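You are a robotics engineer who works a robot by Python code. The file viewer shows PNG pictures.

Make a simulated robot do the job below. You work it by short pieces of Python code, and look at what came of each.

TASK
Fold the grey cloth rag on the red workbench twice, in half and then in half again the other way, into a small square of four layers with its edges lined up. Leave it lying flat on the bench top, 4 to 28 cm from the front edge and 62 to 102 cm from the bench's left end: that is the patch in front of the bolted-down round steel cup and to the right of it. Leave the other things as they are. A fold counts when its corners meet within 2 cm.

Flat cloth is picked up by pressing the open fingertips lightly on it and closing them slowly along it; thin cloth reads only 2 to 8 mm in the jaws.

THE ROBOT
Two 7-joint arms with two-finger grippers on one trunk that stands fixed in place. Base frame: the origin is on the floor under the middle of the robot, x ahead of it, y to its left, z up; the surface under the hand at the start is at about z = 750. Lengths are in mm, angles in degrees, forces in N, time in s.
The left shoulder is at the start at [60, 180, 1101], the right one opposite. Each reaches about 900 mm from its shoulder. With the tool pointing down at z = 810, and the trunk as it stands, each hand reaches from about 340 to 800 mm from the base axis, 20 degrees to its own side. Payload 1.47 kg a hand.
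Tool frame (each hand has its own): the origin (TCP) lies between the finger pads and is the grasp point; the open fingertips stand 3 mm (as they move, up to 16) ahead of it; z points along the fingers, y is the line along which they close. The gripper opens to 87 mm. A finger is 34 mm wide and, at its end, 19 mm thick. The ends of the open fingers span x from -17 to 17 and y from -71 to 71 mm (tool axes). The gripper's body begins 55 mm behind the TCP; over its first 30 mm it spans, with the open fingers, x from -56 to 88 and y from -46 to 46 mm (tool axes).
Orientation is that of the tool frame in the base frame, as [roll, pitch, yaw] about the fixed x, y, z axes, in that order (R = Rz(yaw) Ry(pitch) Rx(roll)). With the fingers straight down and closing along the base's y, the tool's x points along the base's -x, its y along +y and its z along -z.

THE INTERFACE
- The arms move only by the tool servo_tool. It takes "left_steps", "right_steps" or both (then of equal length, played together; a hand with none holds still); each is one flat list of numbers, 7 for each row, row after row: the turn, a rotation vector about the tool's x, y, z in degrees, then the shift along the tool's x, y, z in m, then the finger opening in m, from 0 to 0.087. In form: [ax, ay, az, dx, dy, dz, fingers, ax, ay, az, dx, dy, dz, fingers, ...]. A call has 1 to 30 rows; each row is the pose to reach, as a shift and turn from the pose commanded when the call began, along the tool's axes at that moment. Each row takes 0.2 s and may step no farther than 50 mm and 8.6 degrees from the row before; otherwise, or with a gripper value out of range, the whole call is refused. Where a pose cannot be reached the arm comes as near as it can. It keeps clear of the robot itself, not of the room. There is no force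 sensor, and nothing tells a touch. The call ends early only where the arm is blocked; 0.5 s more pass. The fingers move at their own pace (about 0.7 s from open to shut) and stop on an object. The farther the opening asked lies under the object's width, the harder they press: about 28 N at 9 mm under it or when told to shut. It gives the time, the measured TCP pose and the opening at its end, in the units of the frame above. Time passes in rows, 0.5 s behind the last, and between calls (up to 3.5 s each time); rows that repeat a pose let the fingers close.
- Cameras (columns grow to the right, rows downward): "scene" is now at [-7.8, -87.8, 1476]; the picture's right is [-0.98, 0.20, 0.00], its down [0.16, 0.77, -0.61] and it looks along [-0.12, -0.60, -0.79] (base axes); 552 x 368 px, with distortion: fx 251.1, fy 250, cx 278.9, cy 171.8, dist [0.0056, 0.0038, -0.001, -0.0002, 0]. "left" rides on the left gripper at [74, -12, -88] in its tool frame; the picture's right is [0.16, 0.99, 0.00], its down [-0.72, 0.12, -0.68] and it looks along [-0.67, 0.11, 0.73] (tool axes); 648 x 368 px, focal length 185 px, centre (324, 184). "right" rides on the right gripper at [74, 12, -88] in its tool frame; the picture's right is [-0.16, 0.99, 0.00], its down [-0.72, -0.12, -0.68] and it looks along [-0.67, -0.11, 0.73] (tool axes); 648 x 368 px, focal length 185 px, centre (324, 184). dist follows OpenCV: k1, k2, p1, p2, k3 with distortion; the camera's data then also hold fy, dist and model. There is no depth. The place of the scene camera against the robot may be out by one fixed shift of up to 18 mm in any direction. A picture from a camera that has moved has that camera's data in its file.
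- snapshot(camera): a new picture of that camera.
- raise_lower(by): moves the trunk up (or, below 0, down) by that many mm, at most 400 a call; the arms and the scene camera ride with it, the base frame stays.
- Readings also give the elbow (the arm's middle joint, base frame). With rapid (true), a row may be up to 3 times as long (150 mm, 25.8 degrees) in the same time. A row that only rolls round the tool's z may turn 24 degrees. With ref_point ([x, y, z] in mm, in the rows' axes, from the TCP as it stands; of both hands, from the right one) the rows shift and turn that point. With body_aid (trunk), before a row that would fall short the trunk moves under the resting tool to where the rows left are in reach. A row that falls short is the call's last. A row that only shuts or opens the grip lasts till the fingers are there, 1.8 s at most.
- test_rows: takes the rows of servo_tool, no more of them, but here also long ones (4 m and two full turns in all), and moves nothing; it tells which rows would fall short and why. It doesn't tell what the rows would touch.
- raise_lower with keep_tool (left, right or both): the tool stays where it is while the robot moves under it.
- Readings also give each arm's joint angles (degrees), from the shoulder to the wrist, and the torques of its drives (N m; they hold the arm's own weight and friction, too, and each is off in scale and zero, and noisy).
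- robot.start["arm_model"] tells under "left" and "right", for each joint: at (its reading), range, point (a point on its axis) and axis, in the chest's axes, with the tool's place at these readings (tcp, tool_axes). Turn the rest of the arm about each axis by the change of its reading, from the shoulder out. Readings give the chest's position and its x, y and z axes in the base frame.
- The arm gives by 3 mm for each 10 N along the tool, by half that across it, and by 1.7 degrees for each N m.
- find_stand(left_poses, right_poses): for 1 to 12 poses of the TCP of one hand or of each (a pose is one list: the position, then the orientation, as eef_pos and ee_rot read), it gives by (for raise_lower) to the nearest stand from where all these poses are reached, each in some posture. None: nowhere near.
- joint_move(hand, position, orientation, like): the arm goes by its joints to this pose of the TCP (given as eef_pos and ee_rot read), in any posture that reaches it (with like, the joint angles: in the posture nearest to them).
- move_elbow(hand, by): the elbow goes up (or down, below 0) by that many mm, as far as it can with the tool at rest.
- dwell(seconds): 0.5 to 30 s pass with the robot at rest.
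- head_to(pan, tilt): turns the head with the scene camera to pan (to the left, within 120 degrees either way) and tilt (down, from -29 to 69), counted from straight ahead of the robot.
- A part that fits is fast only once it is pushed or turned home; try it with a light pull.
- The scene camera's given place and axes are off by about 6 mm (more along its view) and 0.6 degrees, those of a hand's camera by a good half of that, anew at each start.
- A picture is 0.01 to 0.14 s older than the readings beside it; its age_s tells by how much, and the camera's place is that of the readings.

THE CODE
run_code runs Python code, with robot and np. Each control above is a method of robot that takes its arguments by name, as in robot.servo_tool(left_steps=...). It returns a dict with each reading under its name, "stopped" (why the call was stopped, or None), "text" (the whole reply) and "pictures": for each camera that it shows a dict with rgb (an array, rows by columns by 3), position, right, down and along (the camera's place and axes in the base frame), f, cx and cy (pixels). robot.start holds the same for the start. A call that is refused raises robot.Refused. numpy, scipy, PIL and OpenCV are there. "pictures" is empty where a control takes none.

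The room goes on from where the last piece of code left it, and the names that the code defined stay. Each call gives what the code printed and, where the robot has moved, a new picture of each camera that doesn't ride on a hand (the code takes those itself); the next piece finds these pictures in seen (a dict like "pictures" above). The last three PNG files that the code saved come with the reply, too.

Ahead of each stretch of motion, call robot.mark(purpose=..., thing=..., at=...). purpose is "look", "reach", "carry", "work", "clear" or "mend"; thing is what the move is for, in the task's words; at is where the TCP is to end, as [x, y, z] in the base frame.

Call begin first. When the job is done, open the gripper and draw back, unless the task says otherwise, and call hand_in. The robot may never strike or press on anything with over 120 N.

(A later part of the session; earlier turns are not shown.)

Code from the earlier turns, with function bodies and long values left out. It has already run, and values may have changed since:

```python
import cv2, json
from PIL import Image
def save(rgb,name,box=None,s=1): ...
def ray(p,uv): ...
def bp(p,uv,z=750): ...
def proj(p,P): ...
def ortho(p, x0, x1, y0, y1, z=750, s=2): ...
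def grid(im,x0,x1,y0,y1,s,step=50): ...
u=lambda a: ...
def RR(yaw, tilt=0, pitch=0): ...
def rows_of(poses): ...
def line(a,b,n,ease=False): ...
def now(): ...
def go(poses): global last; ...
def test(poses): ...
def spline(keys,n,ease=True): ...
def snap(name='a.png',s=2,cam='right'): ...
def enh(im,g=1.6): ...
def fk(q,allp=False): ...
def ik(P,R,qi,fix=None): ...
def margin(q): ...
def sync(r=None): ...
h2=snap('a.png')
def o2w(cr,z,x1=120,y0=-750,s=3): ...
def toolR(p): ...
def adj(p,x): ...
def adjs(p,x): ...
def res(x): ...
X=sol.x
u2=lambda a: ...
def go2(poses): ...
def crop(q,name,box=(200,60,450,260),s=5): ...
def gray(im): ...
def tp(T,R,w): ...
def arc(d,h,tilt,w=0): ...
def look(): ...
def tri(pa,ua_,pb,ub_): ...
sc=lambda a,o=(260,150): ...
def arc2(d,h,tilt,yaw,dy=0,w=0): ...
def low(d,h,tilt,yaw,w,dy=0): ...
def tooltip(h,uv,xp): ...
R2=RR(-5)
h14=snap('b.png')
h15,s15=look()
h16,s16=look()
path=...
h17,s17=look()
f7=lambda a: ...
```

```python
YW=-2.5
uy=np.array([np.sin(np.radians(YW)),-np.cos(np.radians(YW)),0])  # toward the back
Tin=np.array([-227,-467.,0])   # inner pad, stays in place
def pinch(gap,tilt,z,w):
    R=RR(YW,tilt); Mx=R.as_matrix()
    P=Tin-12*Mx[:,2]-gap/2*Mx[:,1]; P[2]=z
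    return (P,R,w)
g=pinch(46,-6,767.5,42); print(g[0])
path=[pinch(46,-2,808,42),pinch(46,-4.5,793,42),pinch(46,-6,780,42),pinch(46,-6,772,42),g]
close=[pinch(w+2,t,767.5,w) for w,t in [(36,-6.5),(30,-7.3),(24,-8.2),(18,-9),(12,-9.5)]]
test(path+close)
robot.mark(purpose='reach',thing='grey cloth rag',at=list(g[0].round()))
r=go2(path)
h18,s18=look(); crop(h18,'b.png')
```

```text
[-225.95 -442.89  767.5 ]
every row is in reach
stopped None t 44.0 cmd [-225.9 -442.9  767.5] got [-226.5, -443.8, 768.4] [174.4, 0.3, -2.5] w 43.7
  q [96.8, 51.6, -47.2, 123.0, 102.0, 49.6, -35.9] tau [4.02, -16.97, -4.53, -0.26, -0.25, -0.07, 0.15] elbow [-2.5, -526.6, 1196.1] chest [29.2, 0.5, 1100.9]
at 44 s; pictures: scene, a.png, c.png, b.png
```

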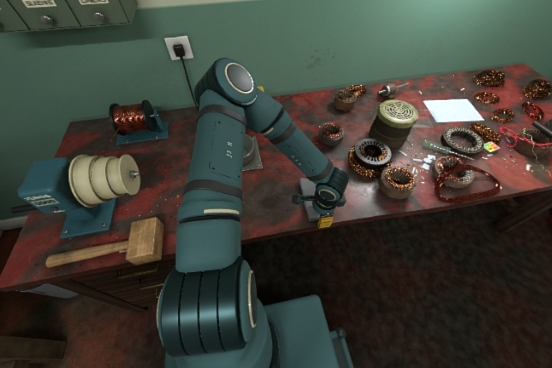

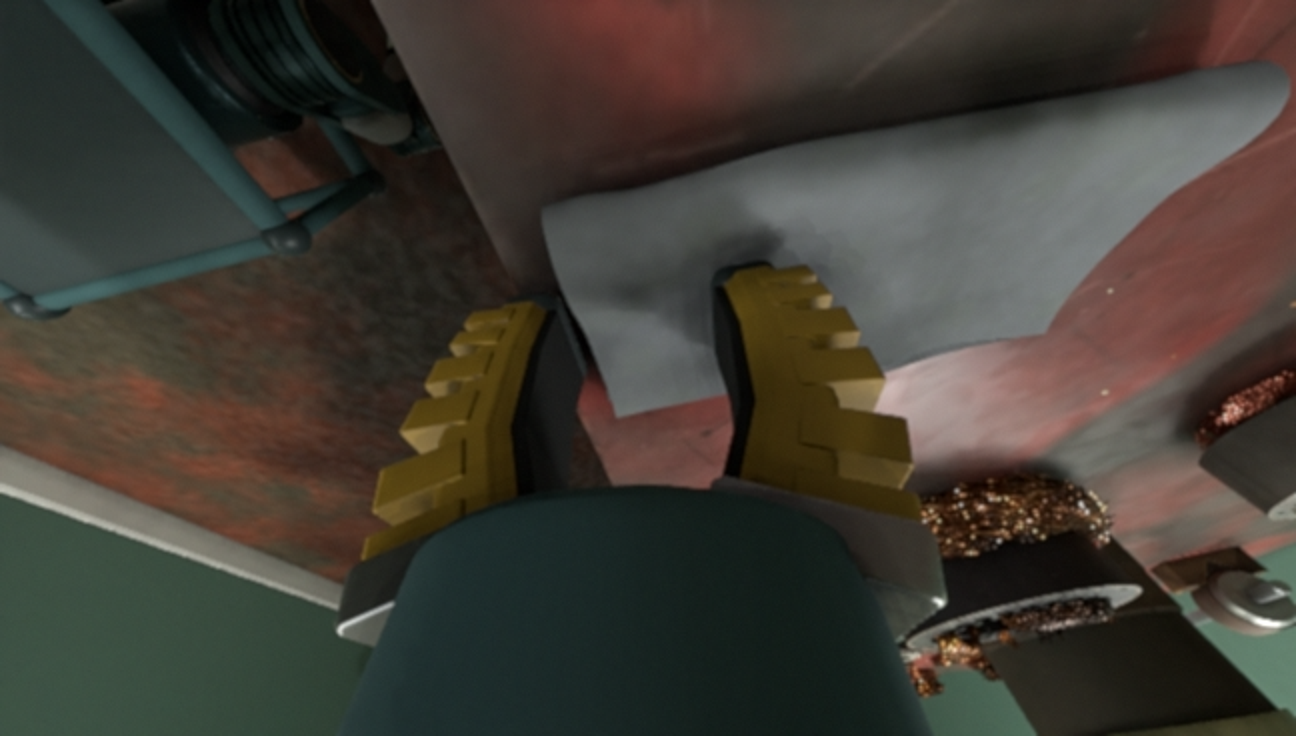

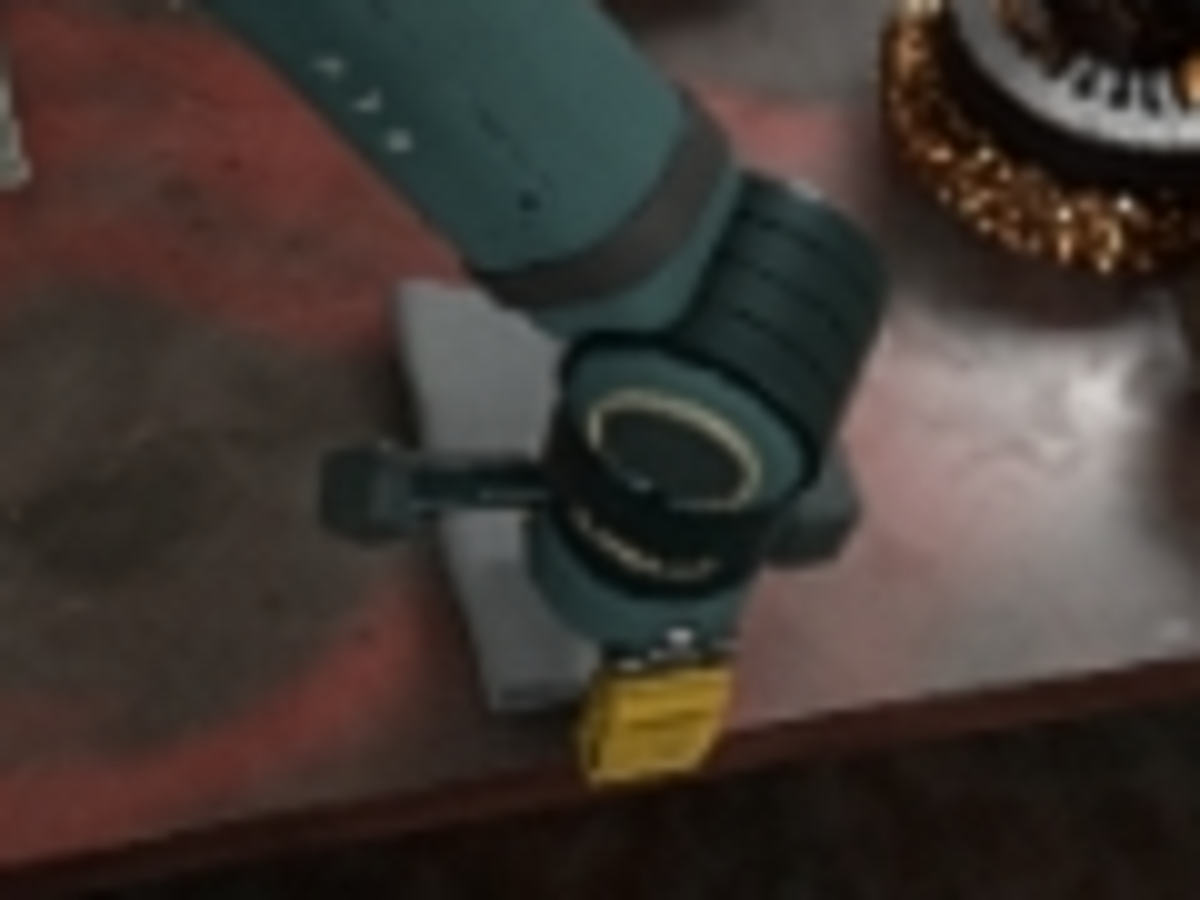

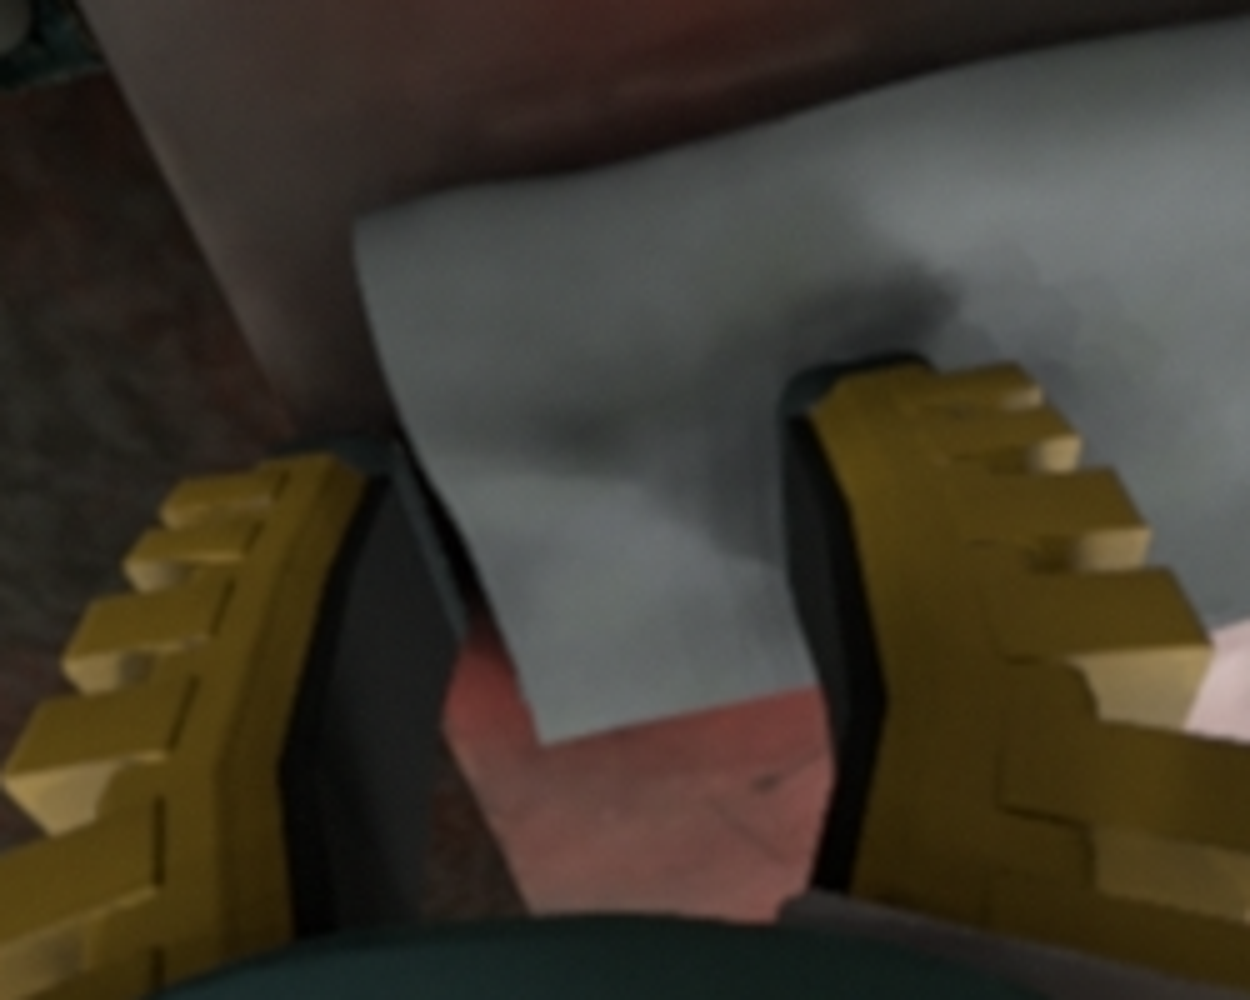

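```python
r=go2([pinch(46,-6,764.5,42)])
h19=snap(None)
def fing(q): return cv2.resize(enh(q['rgb'][120:250,190:450],1.8),None,fx=5,fy=5,interpolation=cv2.INTER_CUBIC)
def ymask(q):
    a=q['rgb'].astype(float); return ((a[...,0]+a[...,1])/2-a[...,2])/(a.sum(2)/3+20)*(a[...,1]>0.6*a[...,0])
def flow(qa,qb):
    for nm,sl in (('outer tip',np.s_[148:180,228:280]),('outer mid',np.s_[190:240,198:260]),('inner tip',np.s_[130:165,358:420]),('inner mid',np.s_[175:230,372:456])):
        A_=ymask(qa).astype(np.float32); B_=ymask(qb).astype(np.float32)
        m=np.zeros(A_.shape,np.uint8); m[sl]=1
        W=np.eye(2,3,dtype=np.float32)
        try:
            cc,W=cv2.findTransformECC(A_[sl],B_[sl],W,cv2.MOTION_TRANSLATION); print(nm,round(cc,2),W[:,2])
        except Exception as e: print(nm,'fail')
flow(h17,h18); print(); flow(h17,h19)
Image.fromarray(np.vstack([fing(h17),fing(h19)])).save('a.png')
```

```text
stopped None t 44.5 cmd [-225.9 -442.9  764.5] got [-225.1, -442.3, 769.0] [174.4, 0.2, -2.5] w 44.3
  q [96.8, 51.7, -47.2, 122.9, 102.0, 49.5, -35.8] tau [3.88, -15.06, -3.54, -0.48, -0.33, -0.16, 0.26] elbow [-2.3, -527.9, 1191.7] chest [29.5, 1.0, 1101.0]
outer tip 0.99 [-0.43  0.16]
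outer mid 0.99 [0.15 0.08]
inner tip 1.0 [ 0.15 -0.07]
inner mid 0.98 [0.32 0.32]

outer tip 1.0 [-0.55  0.14]
outer mid 0.97 [-0.74  0.38]
inner tip 1.0 [ 0.22 -0.06]
inner mid 0.98 [0.31 0.35]
at 44 s; pictures: scene, a.png
```

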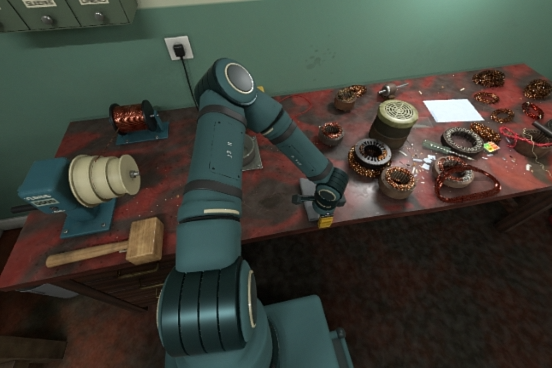

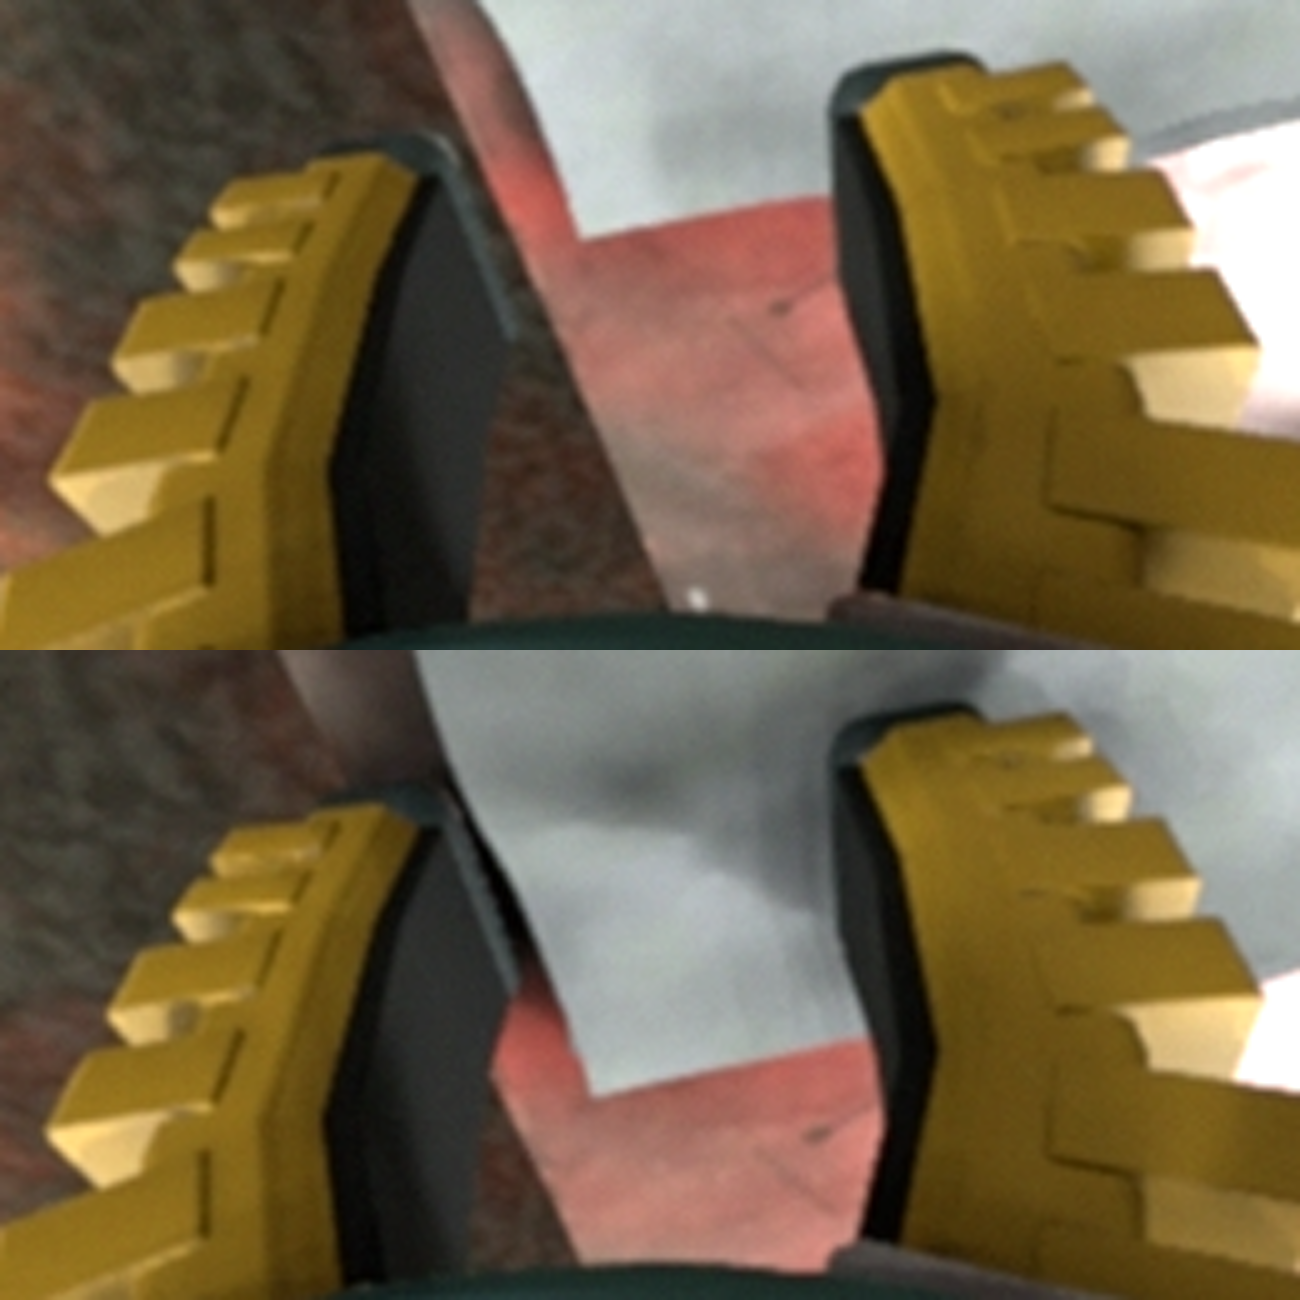

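```python
close=[pinch(gp,t,z,w) for gp,w,t,z in [(43,39,-4.8,764.8),(38,35,-4.9,765),(34,31,-5.2,765),(29,27,-5.7,765),(25,23,-6.2,765)]]
robot.mark(purpose='reach',thing='grey cloth rag',at=list(close[-1][0].round()))
r=go2(close)
h20,s20=look(); crop(h20,'b.png')
```

```text
stopped None t 45.7 cmd [-226.4 -453.3  765. ] got [-226.6, -452.1, 768.8] [173.9, 0.2, -2.7] w 24.2
  q [96.5, 51.6, -47.0, 121.9, 101.6, 49.1, -34.2] tau [4.41, -15.15, -3.45, -1.3, -0.24, 0.06, 0.19] elbow [-2.2, -526.6, 1194.4] chest [29.3, 0.9, 1100.9]
at 46 s; pictures: scene, a.png, c.png, b.png
```

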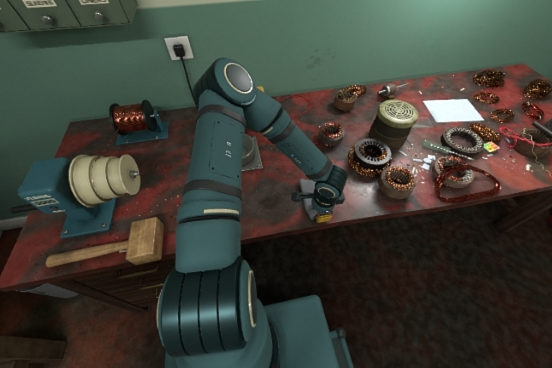

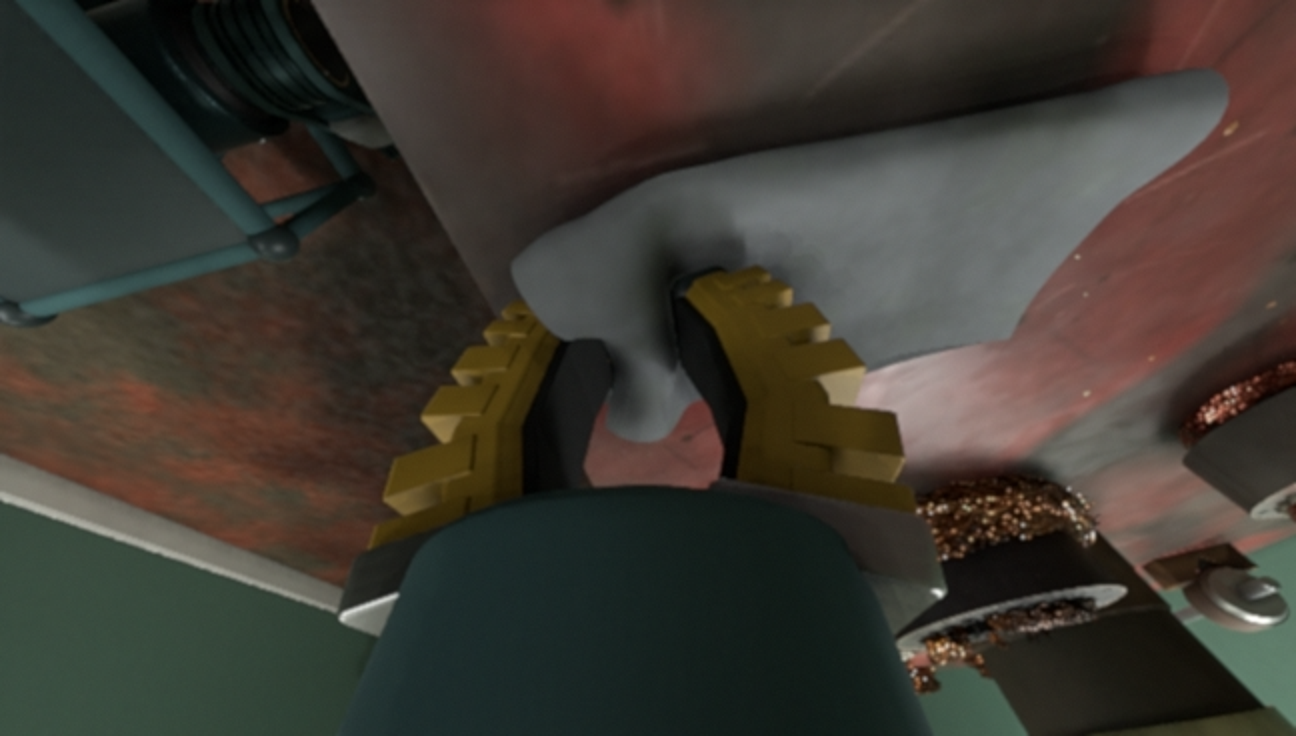

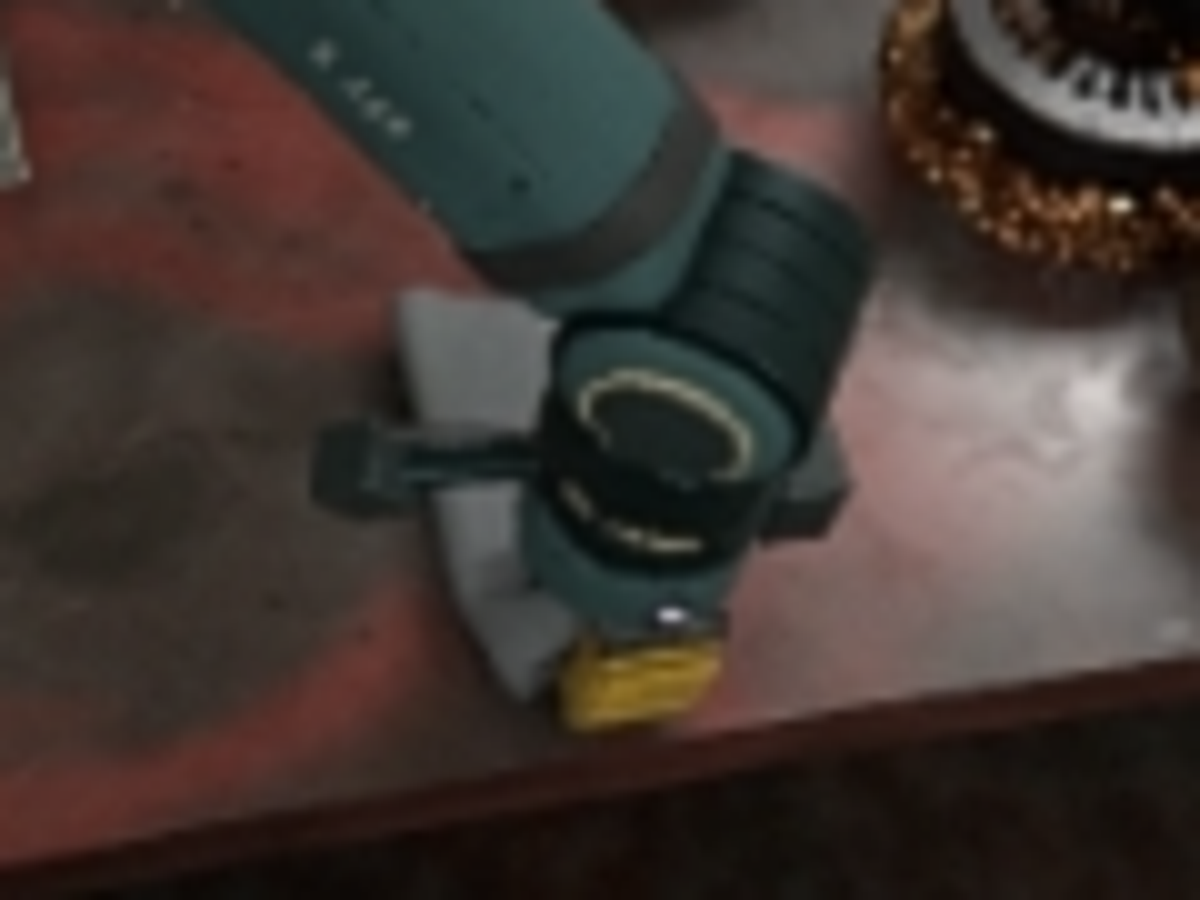

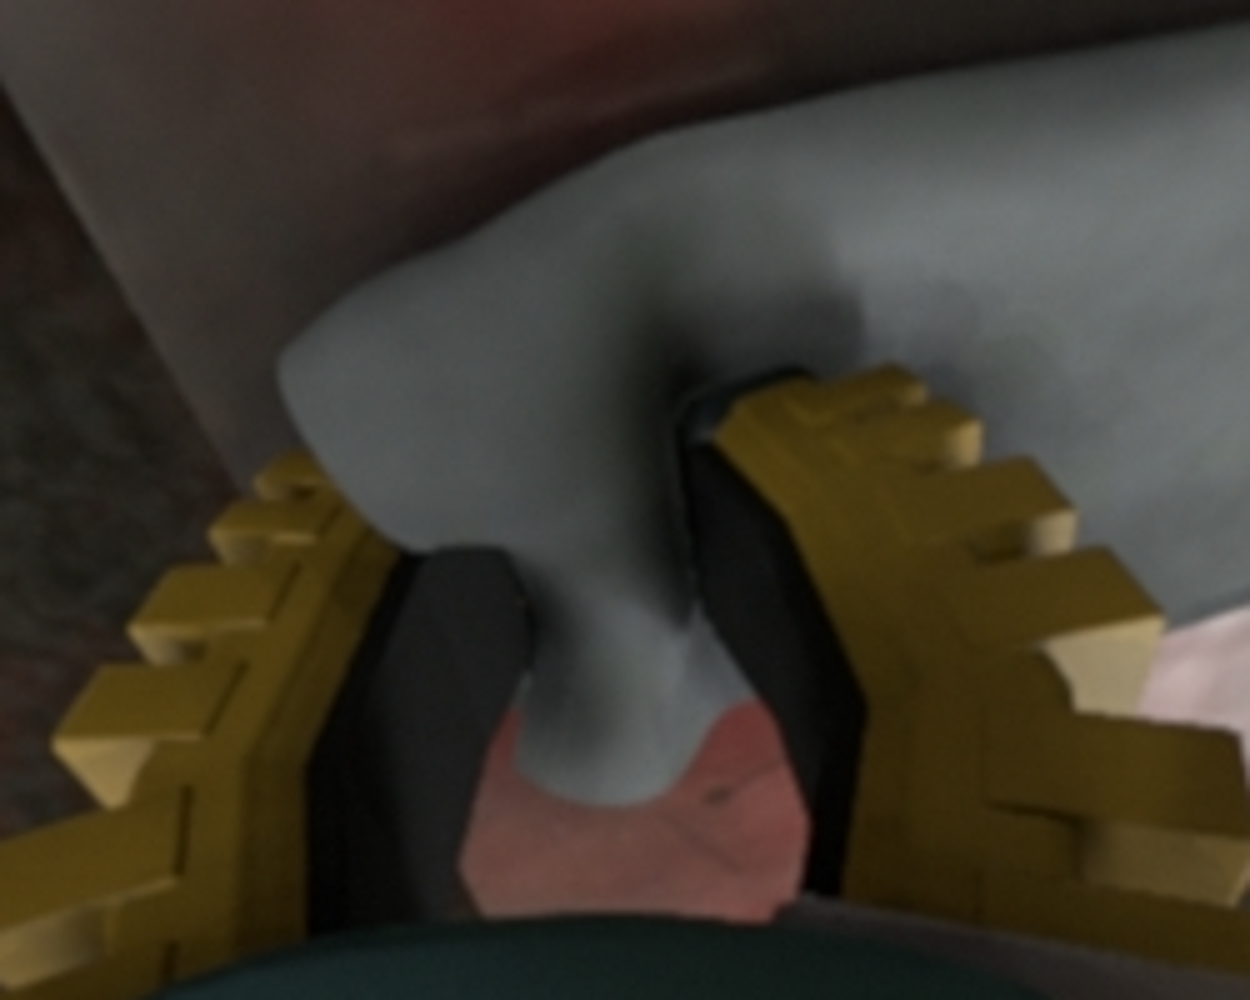

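```python
close=[pinch(gp,t,z,w) for gp,w,t,z in [(21,19,-6.8,765),(17,15,-7.4,765.3),(14,10,-7.8,765.6),(13,5,-8,766),(13,0,-8,766)]]
robot.mark(purpose='reach',thing='grey cloth rag',at=list(close[-1][0].round()))
r=go2(close)
h21,s21=look(); crop(h21,'b.png')
```

```text
stopped None t 51.8 cmd [-226.6 -458.9  766. ] got [-227.1, -459.1, 767.4] [172.0, 0.1, -2.3] w 6.1
  q [96.8, 51.4, -46.5, 121.6, 103.3, 49.8, -35.7] tau [4.25, -16.25, -4.1, -0.27, -0.4, -0.09, 0.19] elbow [-4.9, -529.8, 1194.0] chest [29.2, 0.6, 1100.9]
at 52 s; pictures: scene, a.png, c.png, b.png
```

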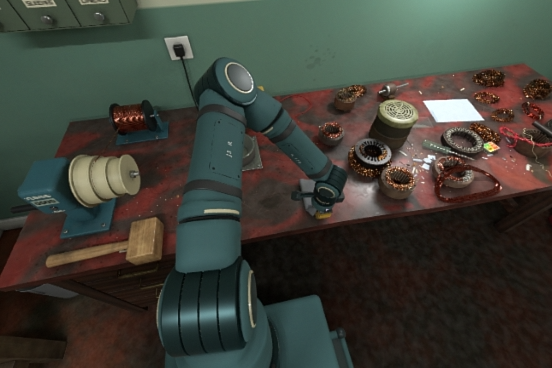

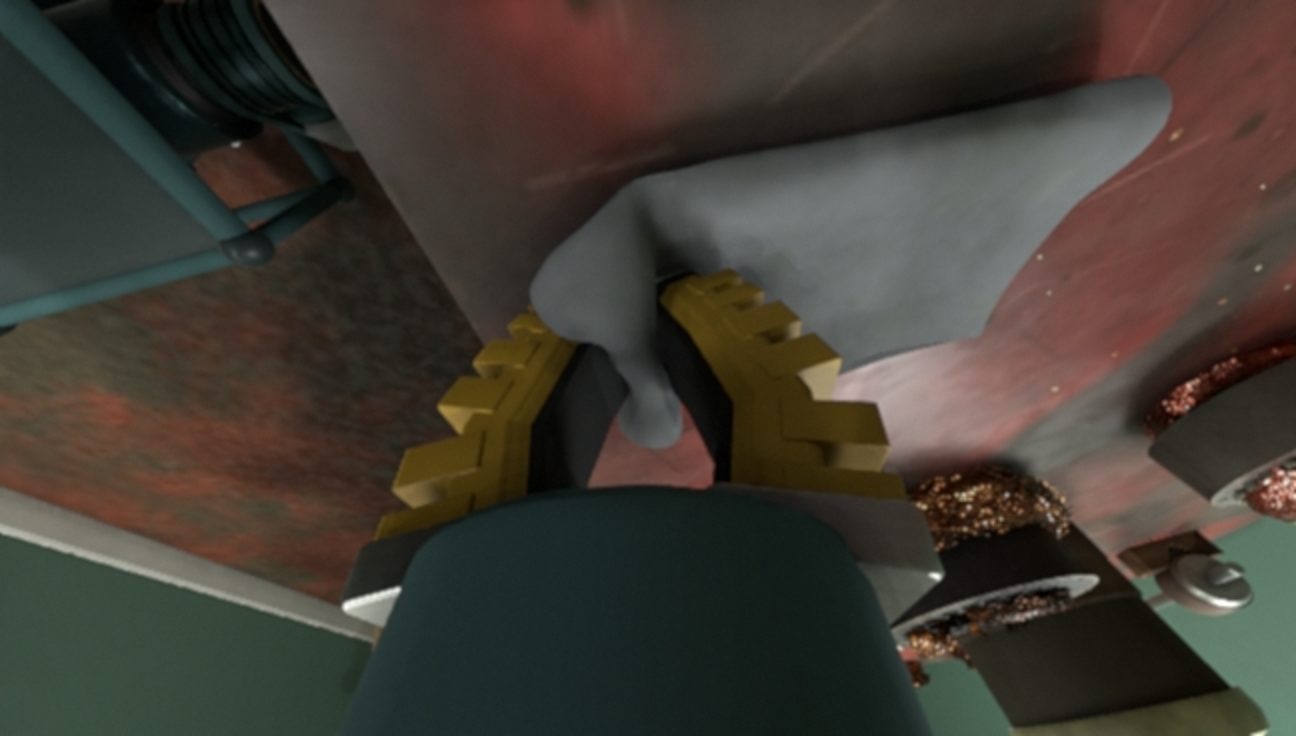

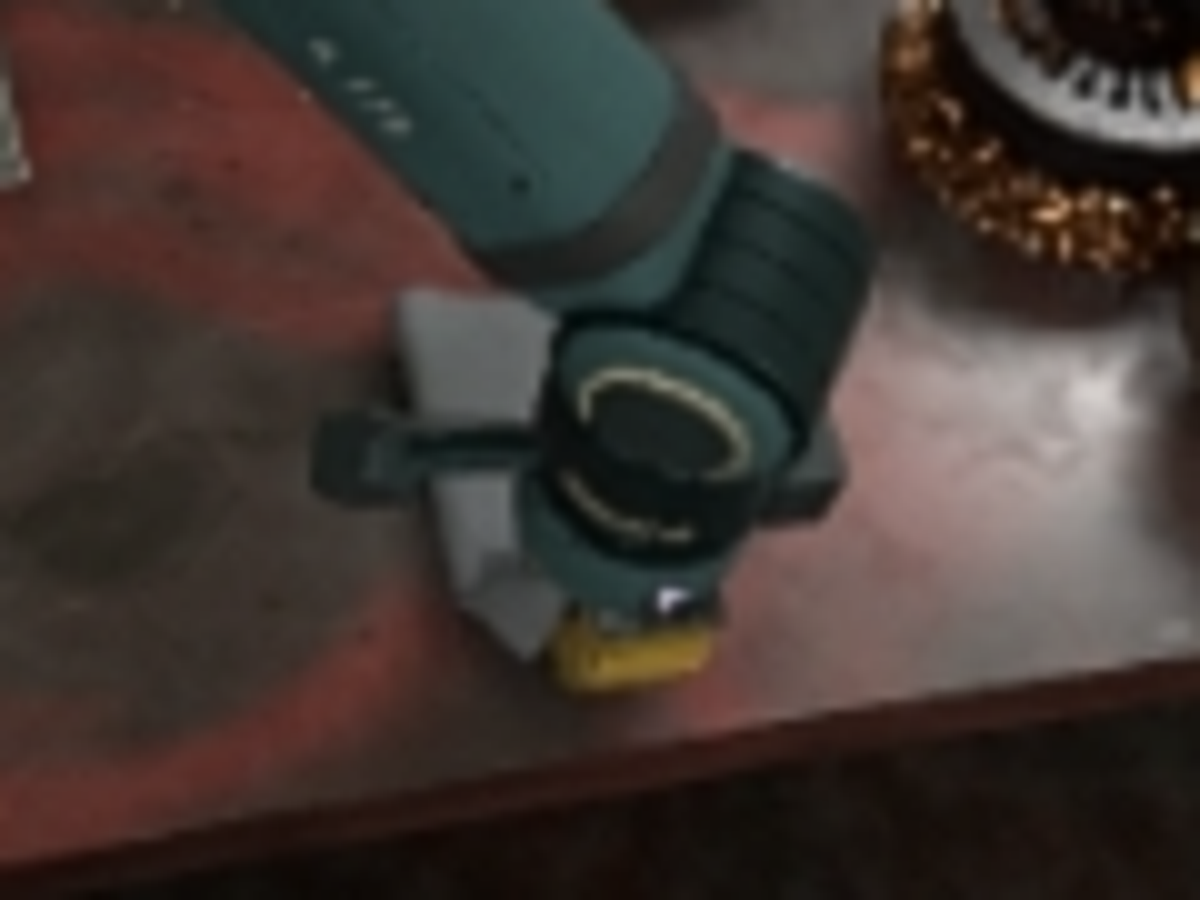

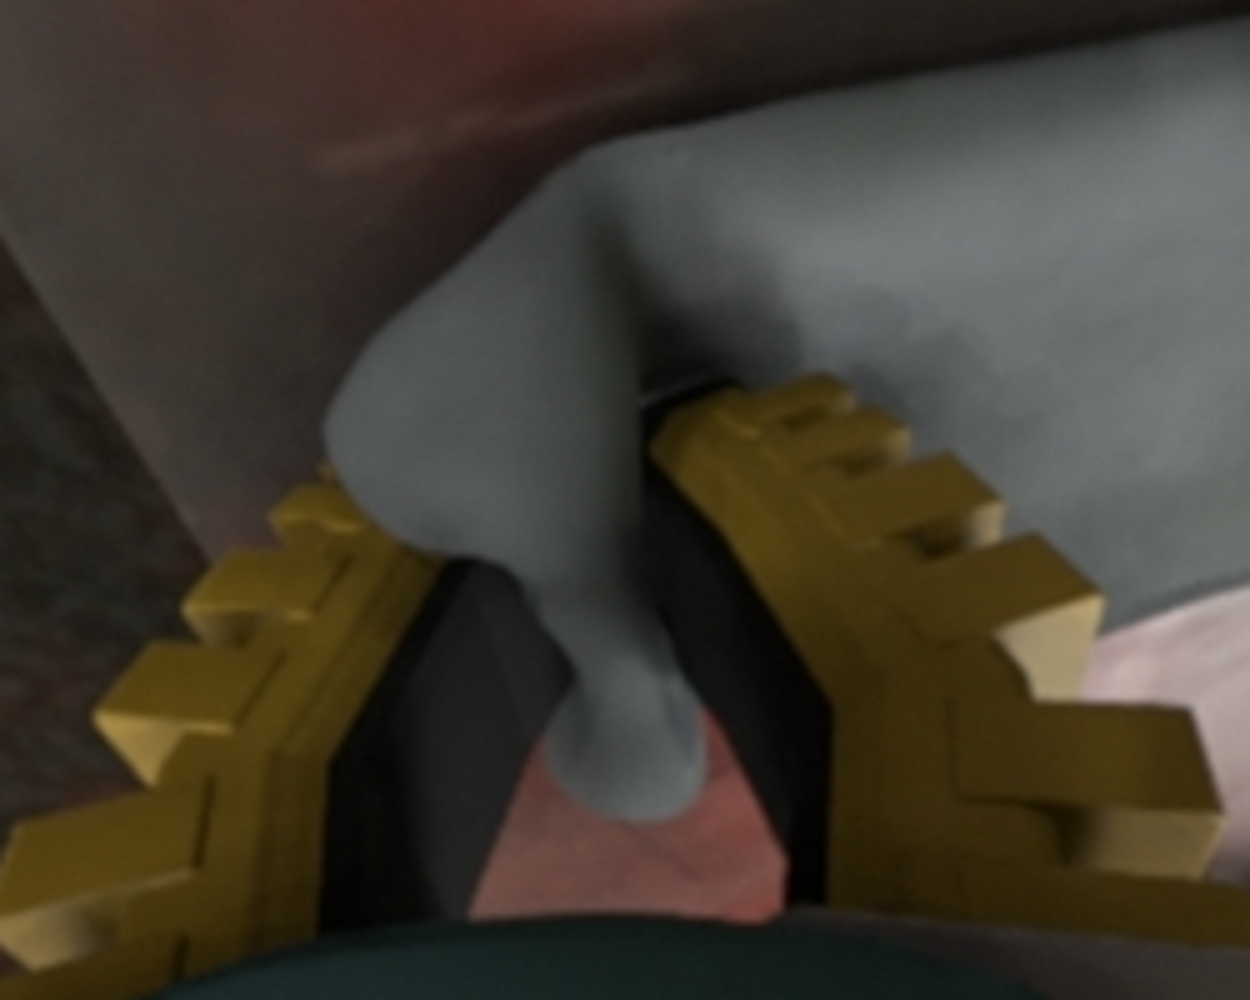

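```python
T2=np.array([-227,-461,751.5])
def arcB(d,h,tilt,w=0,yaw=YW,dx=0): return tp(T2+uy*d+[dx,0,h],RR(yaw,tilt),w)
path=[arcB(1,8,-6),arcB(4,18,-1),arcB(9,28,6),arcB(17,37,13),arcB(27,44,20),arcB(38,47,27)]
test(path+[arcB(50,46,34),arcB(62,41,41),arcB(72,33,47),arcB(78,28,52)])
robot.mark(purpose='work',thing='grey cloth rag',at=list(path[-1][0].round()))
r=go2(path)
h22,s22=look(); crop(h22,'b.png')
```

```text
every row is in reach
stopped None t 53.5 cmd [-229.  -505.8  811.9] got [-228.3, -505.1, 812.2] [-152.6, -0.1, -2.4] w 0.2
  q [84.4, 59.7, -62.4, 97.0, 52.0, 65.8, 19.3] tau [4.12, -20.52, -6.2, -1.15, -0.8, 0.22, 0.14] elbow [59.6, -541.2, 1148.0] chest [29.8, -0.8, 1100.6]
at 53 s; pictures: scene, a.png, c.png, b.png
```

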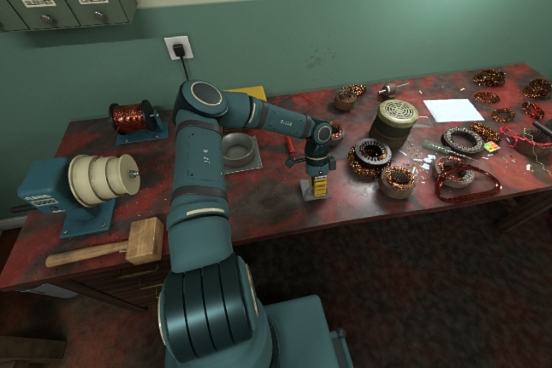

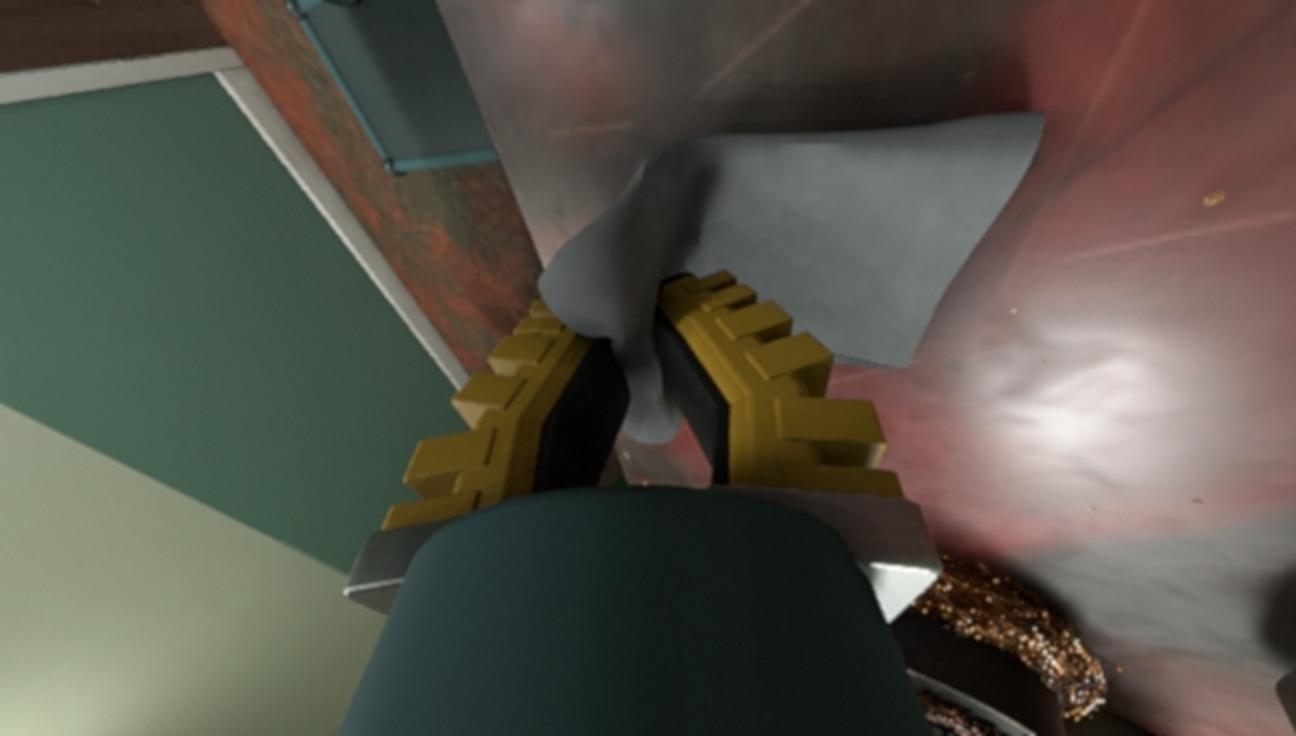

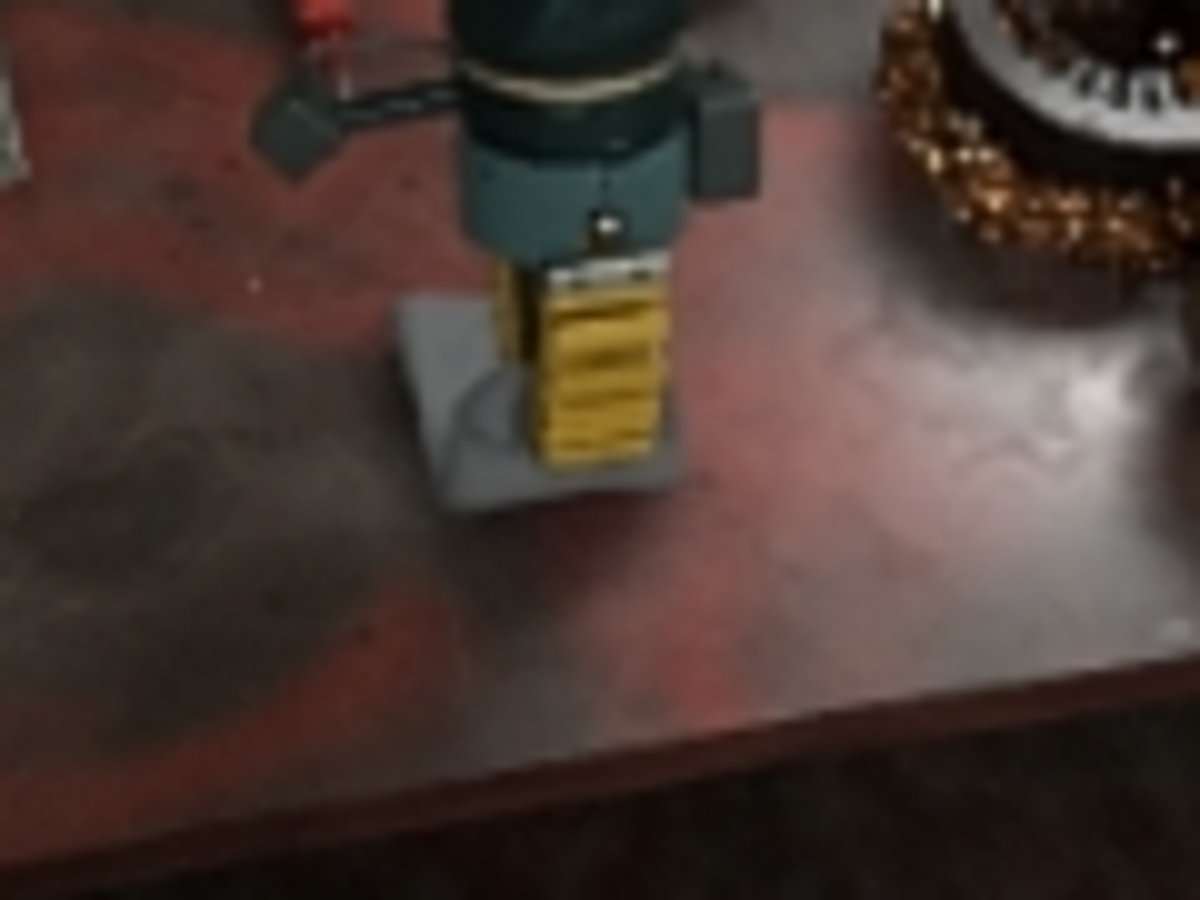

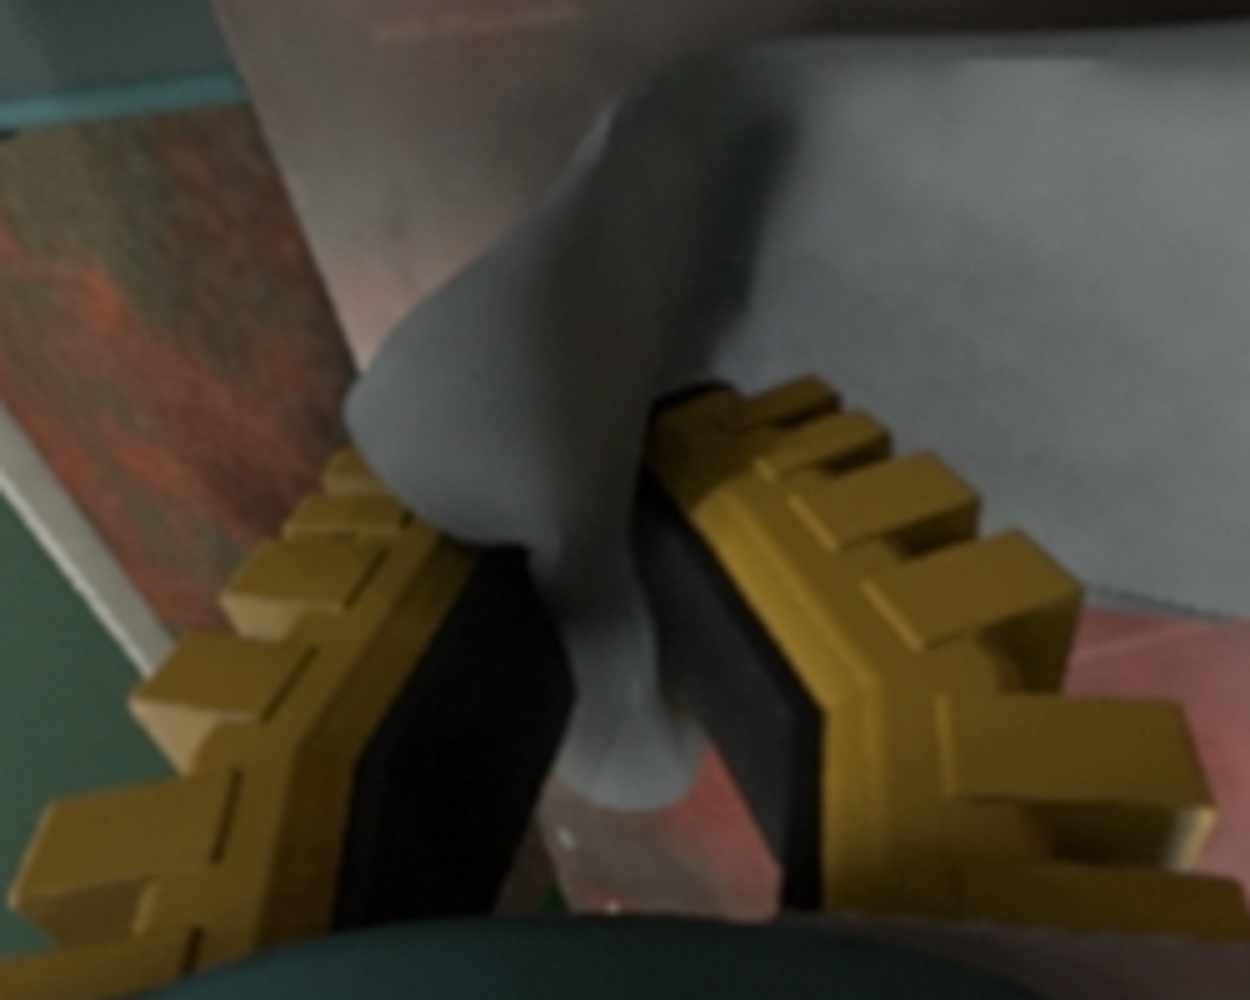

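```python
c=adj(h22,X); s=adjs(s22,X[7:13])
print('back fold corner',tri(c,u2([1045,115]),s,sc([398,300])))
for z in (757,762,768):
    print(z,'hand',bp(c,u2([[1045,115],[950,290],[910,367],[700,137],[650,158]]),z)[:,:2].round().tolist())
    print(z,'scene',bp(s,sc([[398,300],[452,508],[675,485]]),z)[:,:2].round().tolist())
Image.fromarray(cv2.resize(enh(s22['rgb'][170:210,290:340],2.0),None,fx=24,fy=24,interpolation=cv2.INTER_LANCZOS4)).save('a.png')
# average several scene pictures for less grain
def avg(cam,n=6):
    q=snap(None,cam=cam); A_=q['rgb'].astype(float)
    for i in range(n-1): A_+=snap(None,cam=cam)['rgb']
    q=dict(q); q['rgb']=(A_/n).round().astype(np.uint8); return q
hq=avg('right',4)
Image.fromarray(cv2.resize(enh(hq['rgb'][50:245,250:410],2.3),None,fx=6,fy=6,interpolation=cv2.INTER_CUBIC)).save('b.png')
```

```text
back fold corner (array([-192.88, -588.05,  761.02]), np.float64(4.0151893827883445))
757 hand [[-192.0, -589.0], [-237.0, -585.0], [-271.0, -582.0], [-189.0, -507.0], [-193.0, -488.0]]
757 scene [[-196.0, -591.0], [-191.0, -503.0], [-268.0, -496.0]]
762 hand [[-191.0, -588.0], [-234.0, -584.0], [-266.0, -581.0], [-188.0, -509.0], [-192.0, -490.0]]
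762 scene [[-195.0, -588.0], [-190.0, -500.0], [-266.0, -493.0]]
768 hand [[-189.0, -586.0], [-231.0, -582.0], [-261.0, -580.0], [-186.0, -511.0], [-191.0, -494.0]]
768 scene [[-193.0, -583.0], [-188.0, -497.0], [-264.0, -489.0]]
at 53 s; pictures: a.png, b.png
```

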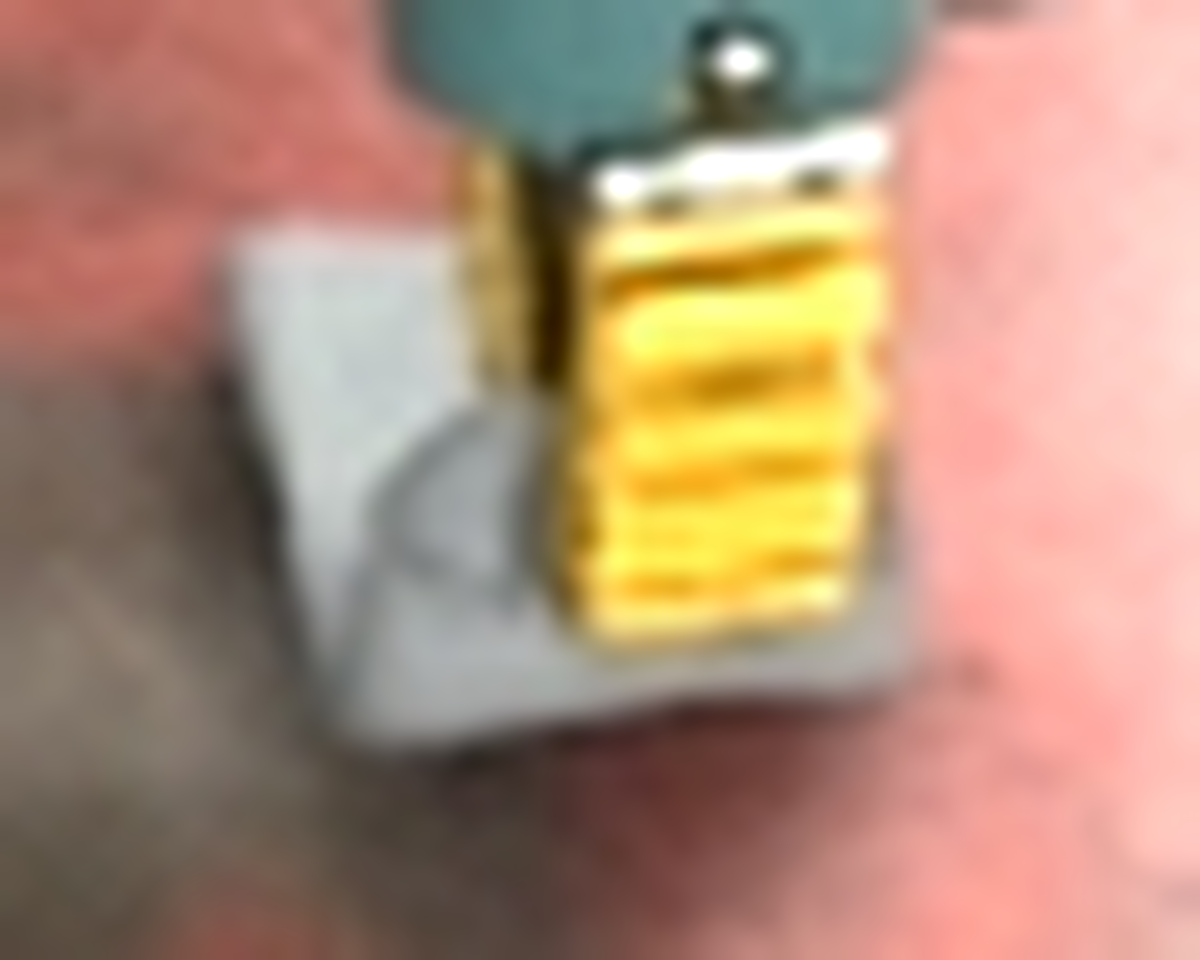

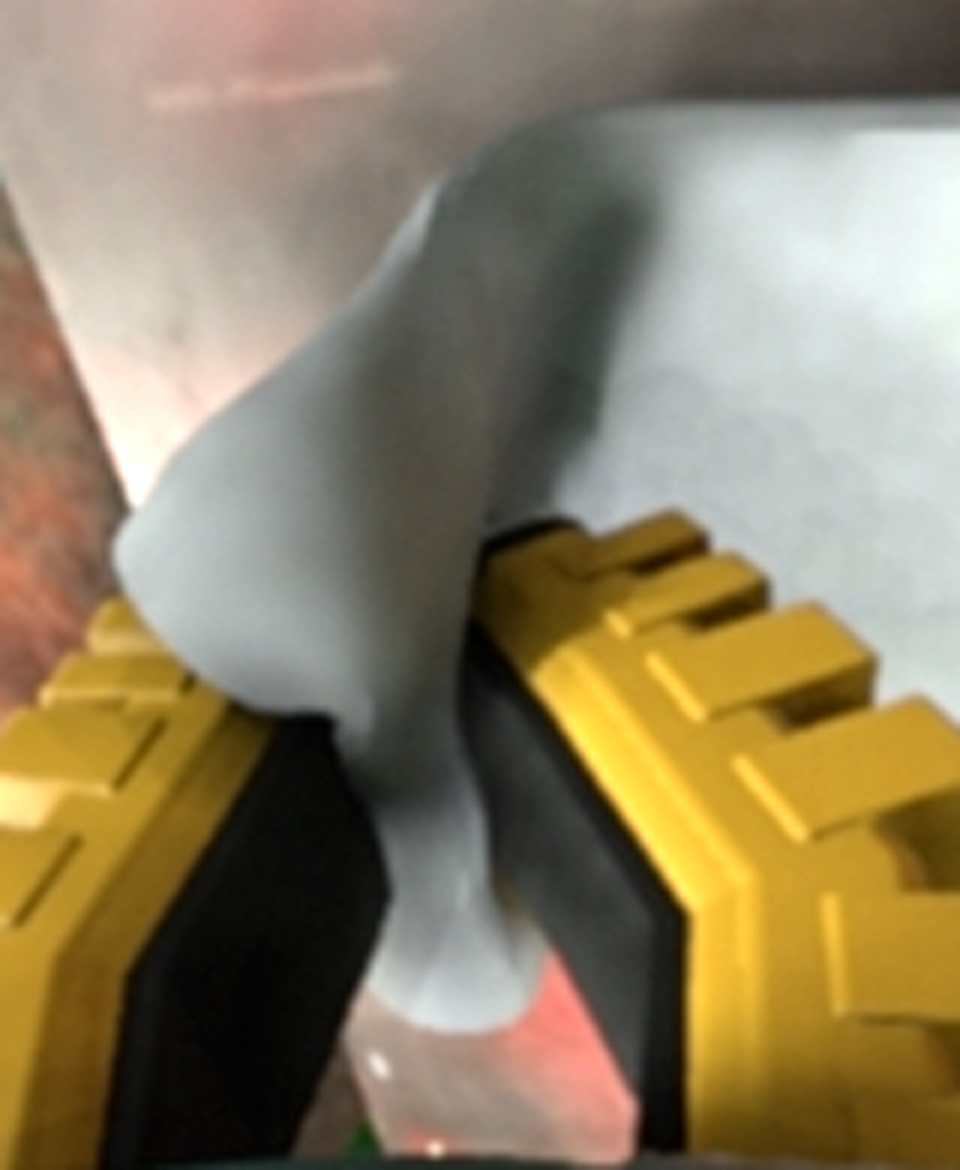

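```python
path=[arcB(49,46,33),arcB(59,42,39),arcB(68,36,45),arcB(74,30,50),arcB(77,26,52)]
test(path)
robot.mark(purpose='work',thing='grey cloth rag',at=list(path[-1][0].round()))
r=go2(path)
h23,s23=look(); crop(h23,'b.png',(200,20,560,260),4)
```

```text
every row is in reach
stopped None t 54.9 cmd [-230.9 -549.7  786.7] got [-229.9, -549.2, 786.3] [-127.9, 0.2, -2.7] w 0.2
  q [90.8, 74.8, -62.2, 64.9, 37.8, 92.7, 37.9] tau [4.4, -23.5, -6.13, -1.07, -1.15, 0.59, 0.15] elbow [20.3, -540.4, 1051.1] chest [29.8, -0.9, 1100.6]
at 56 s; pictures: scene, a.png, c.png, b.png
```

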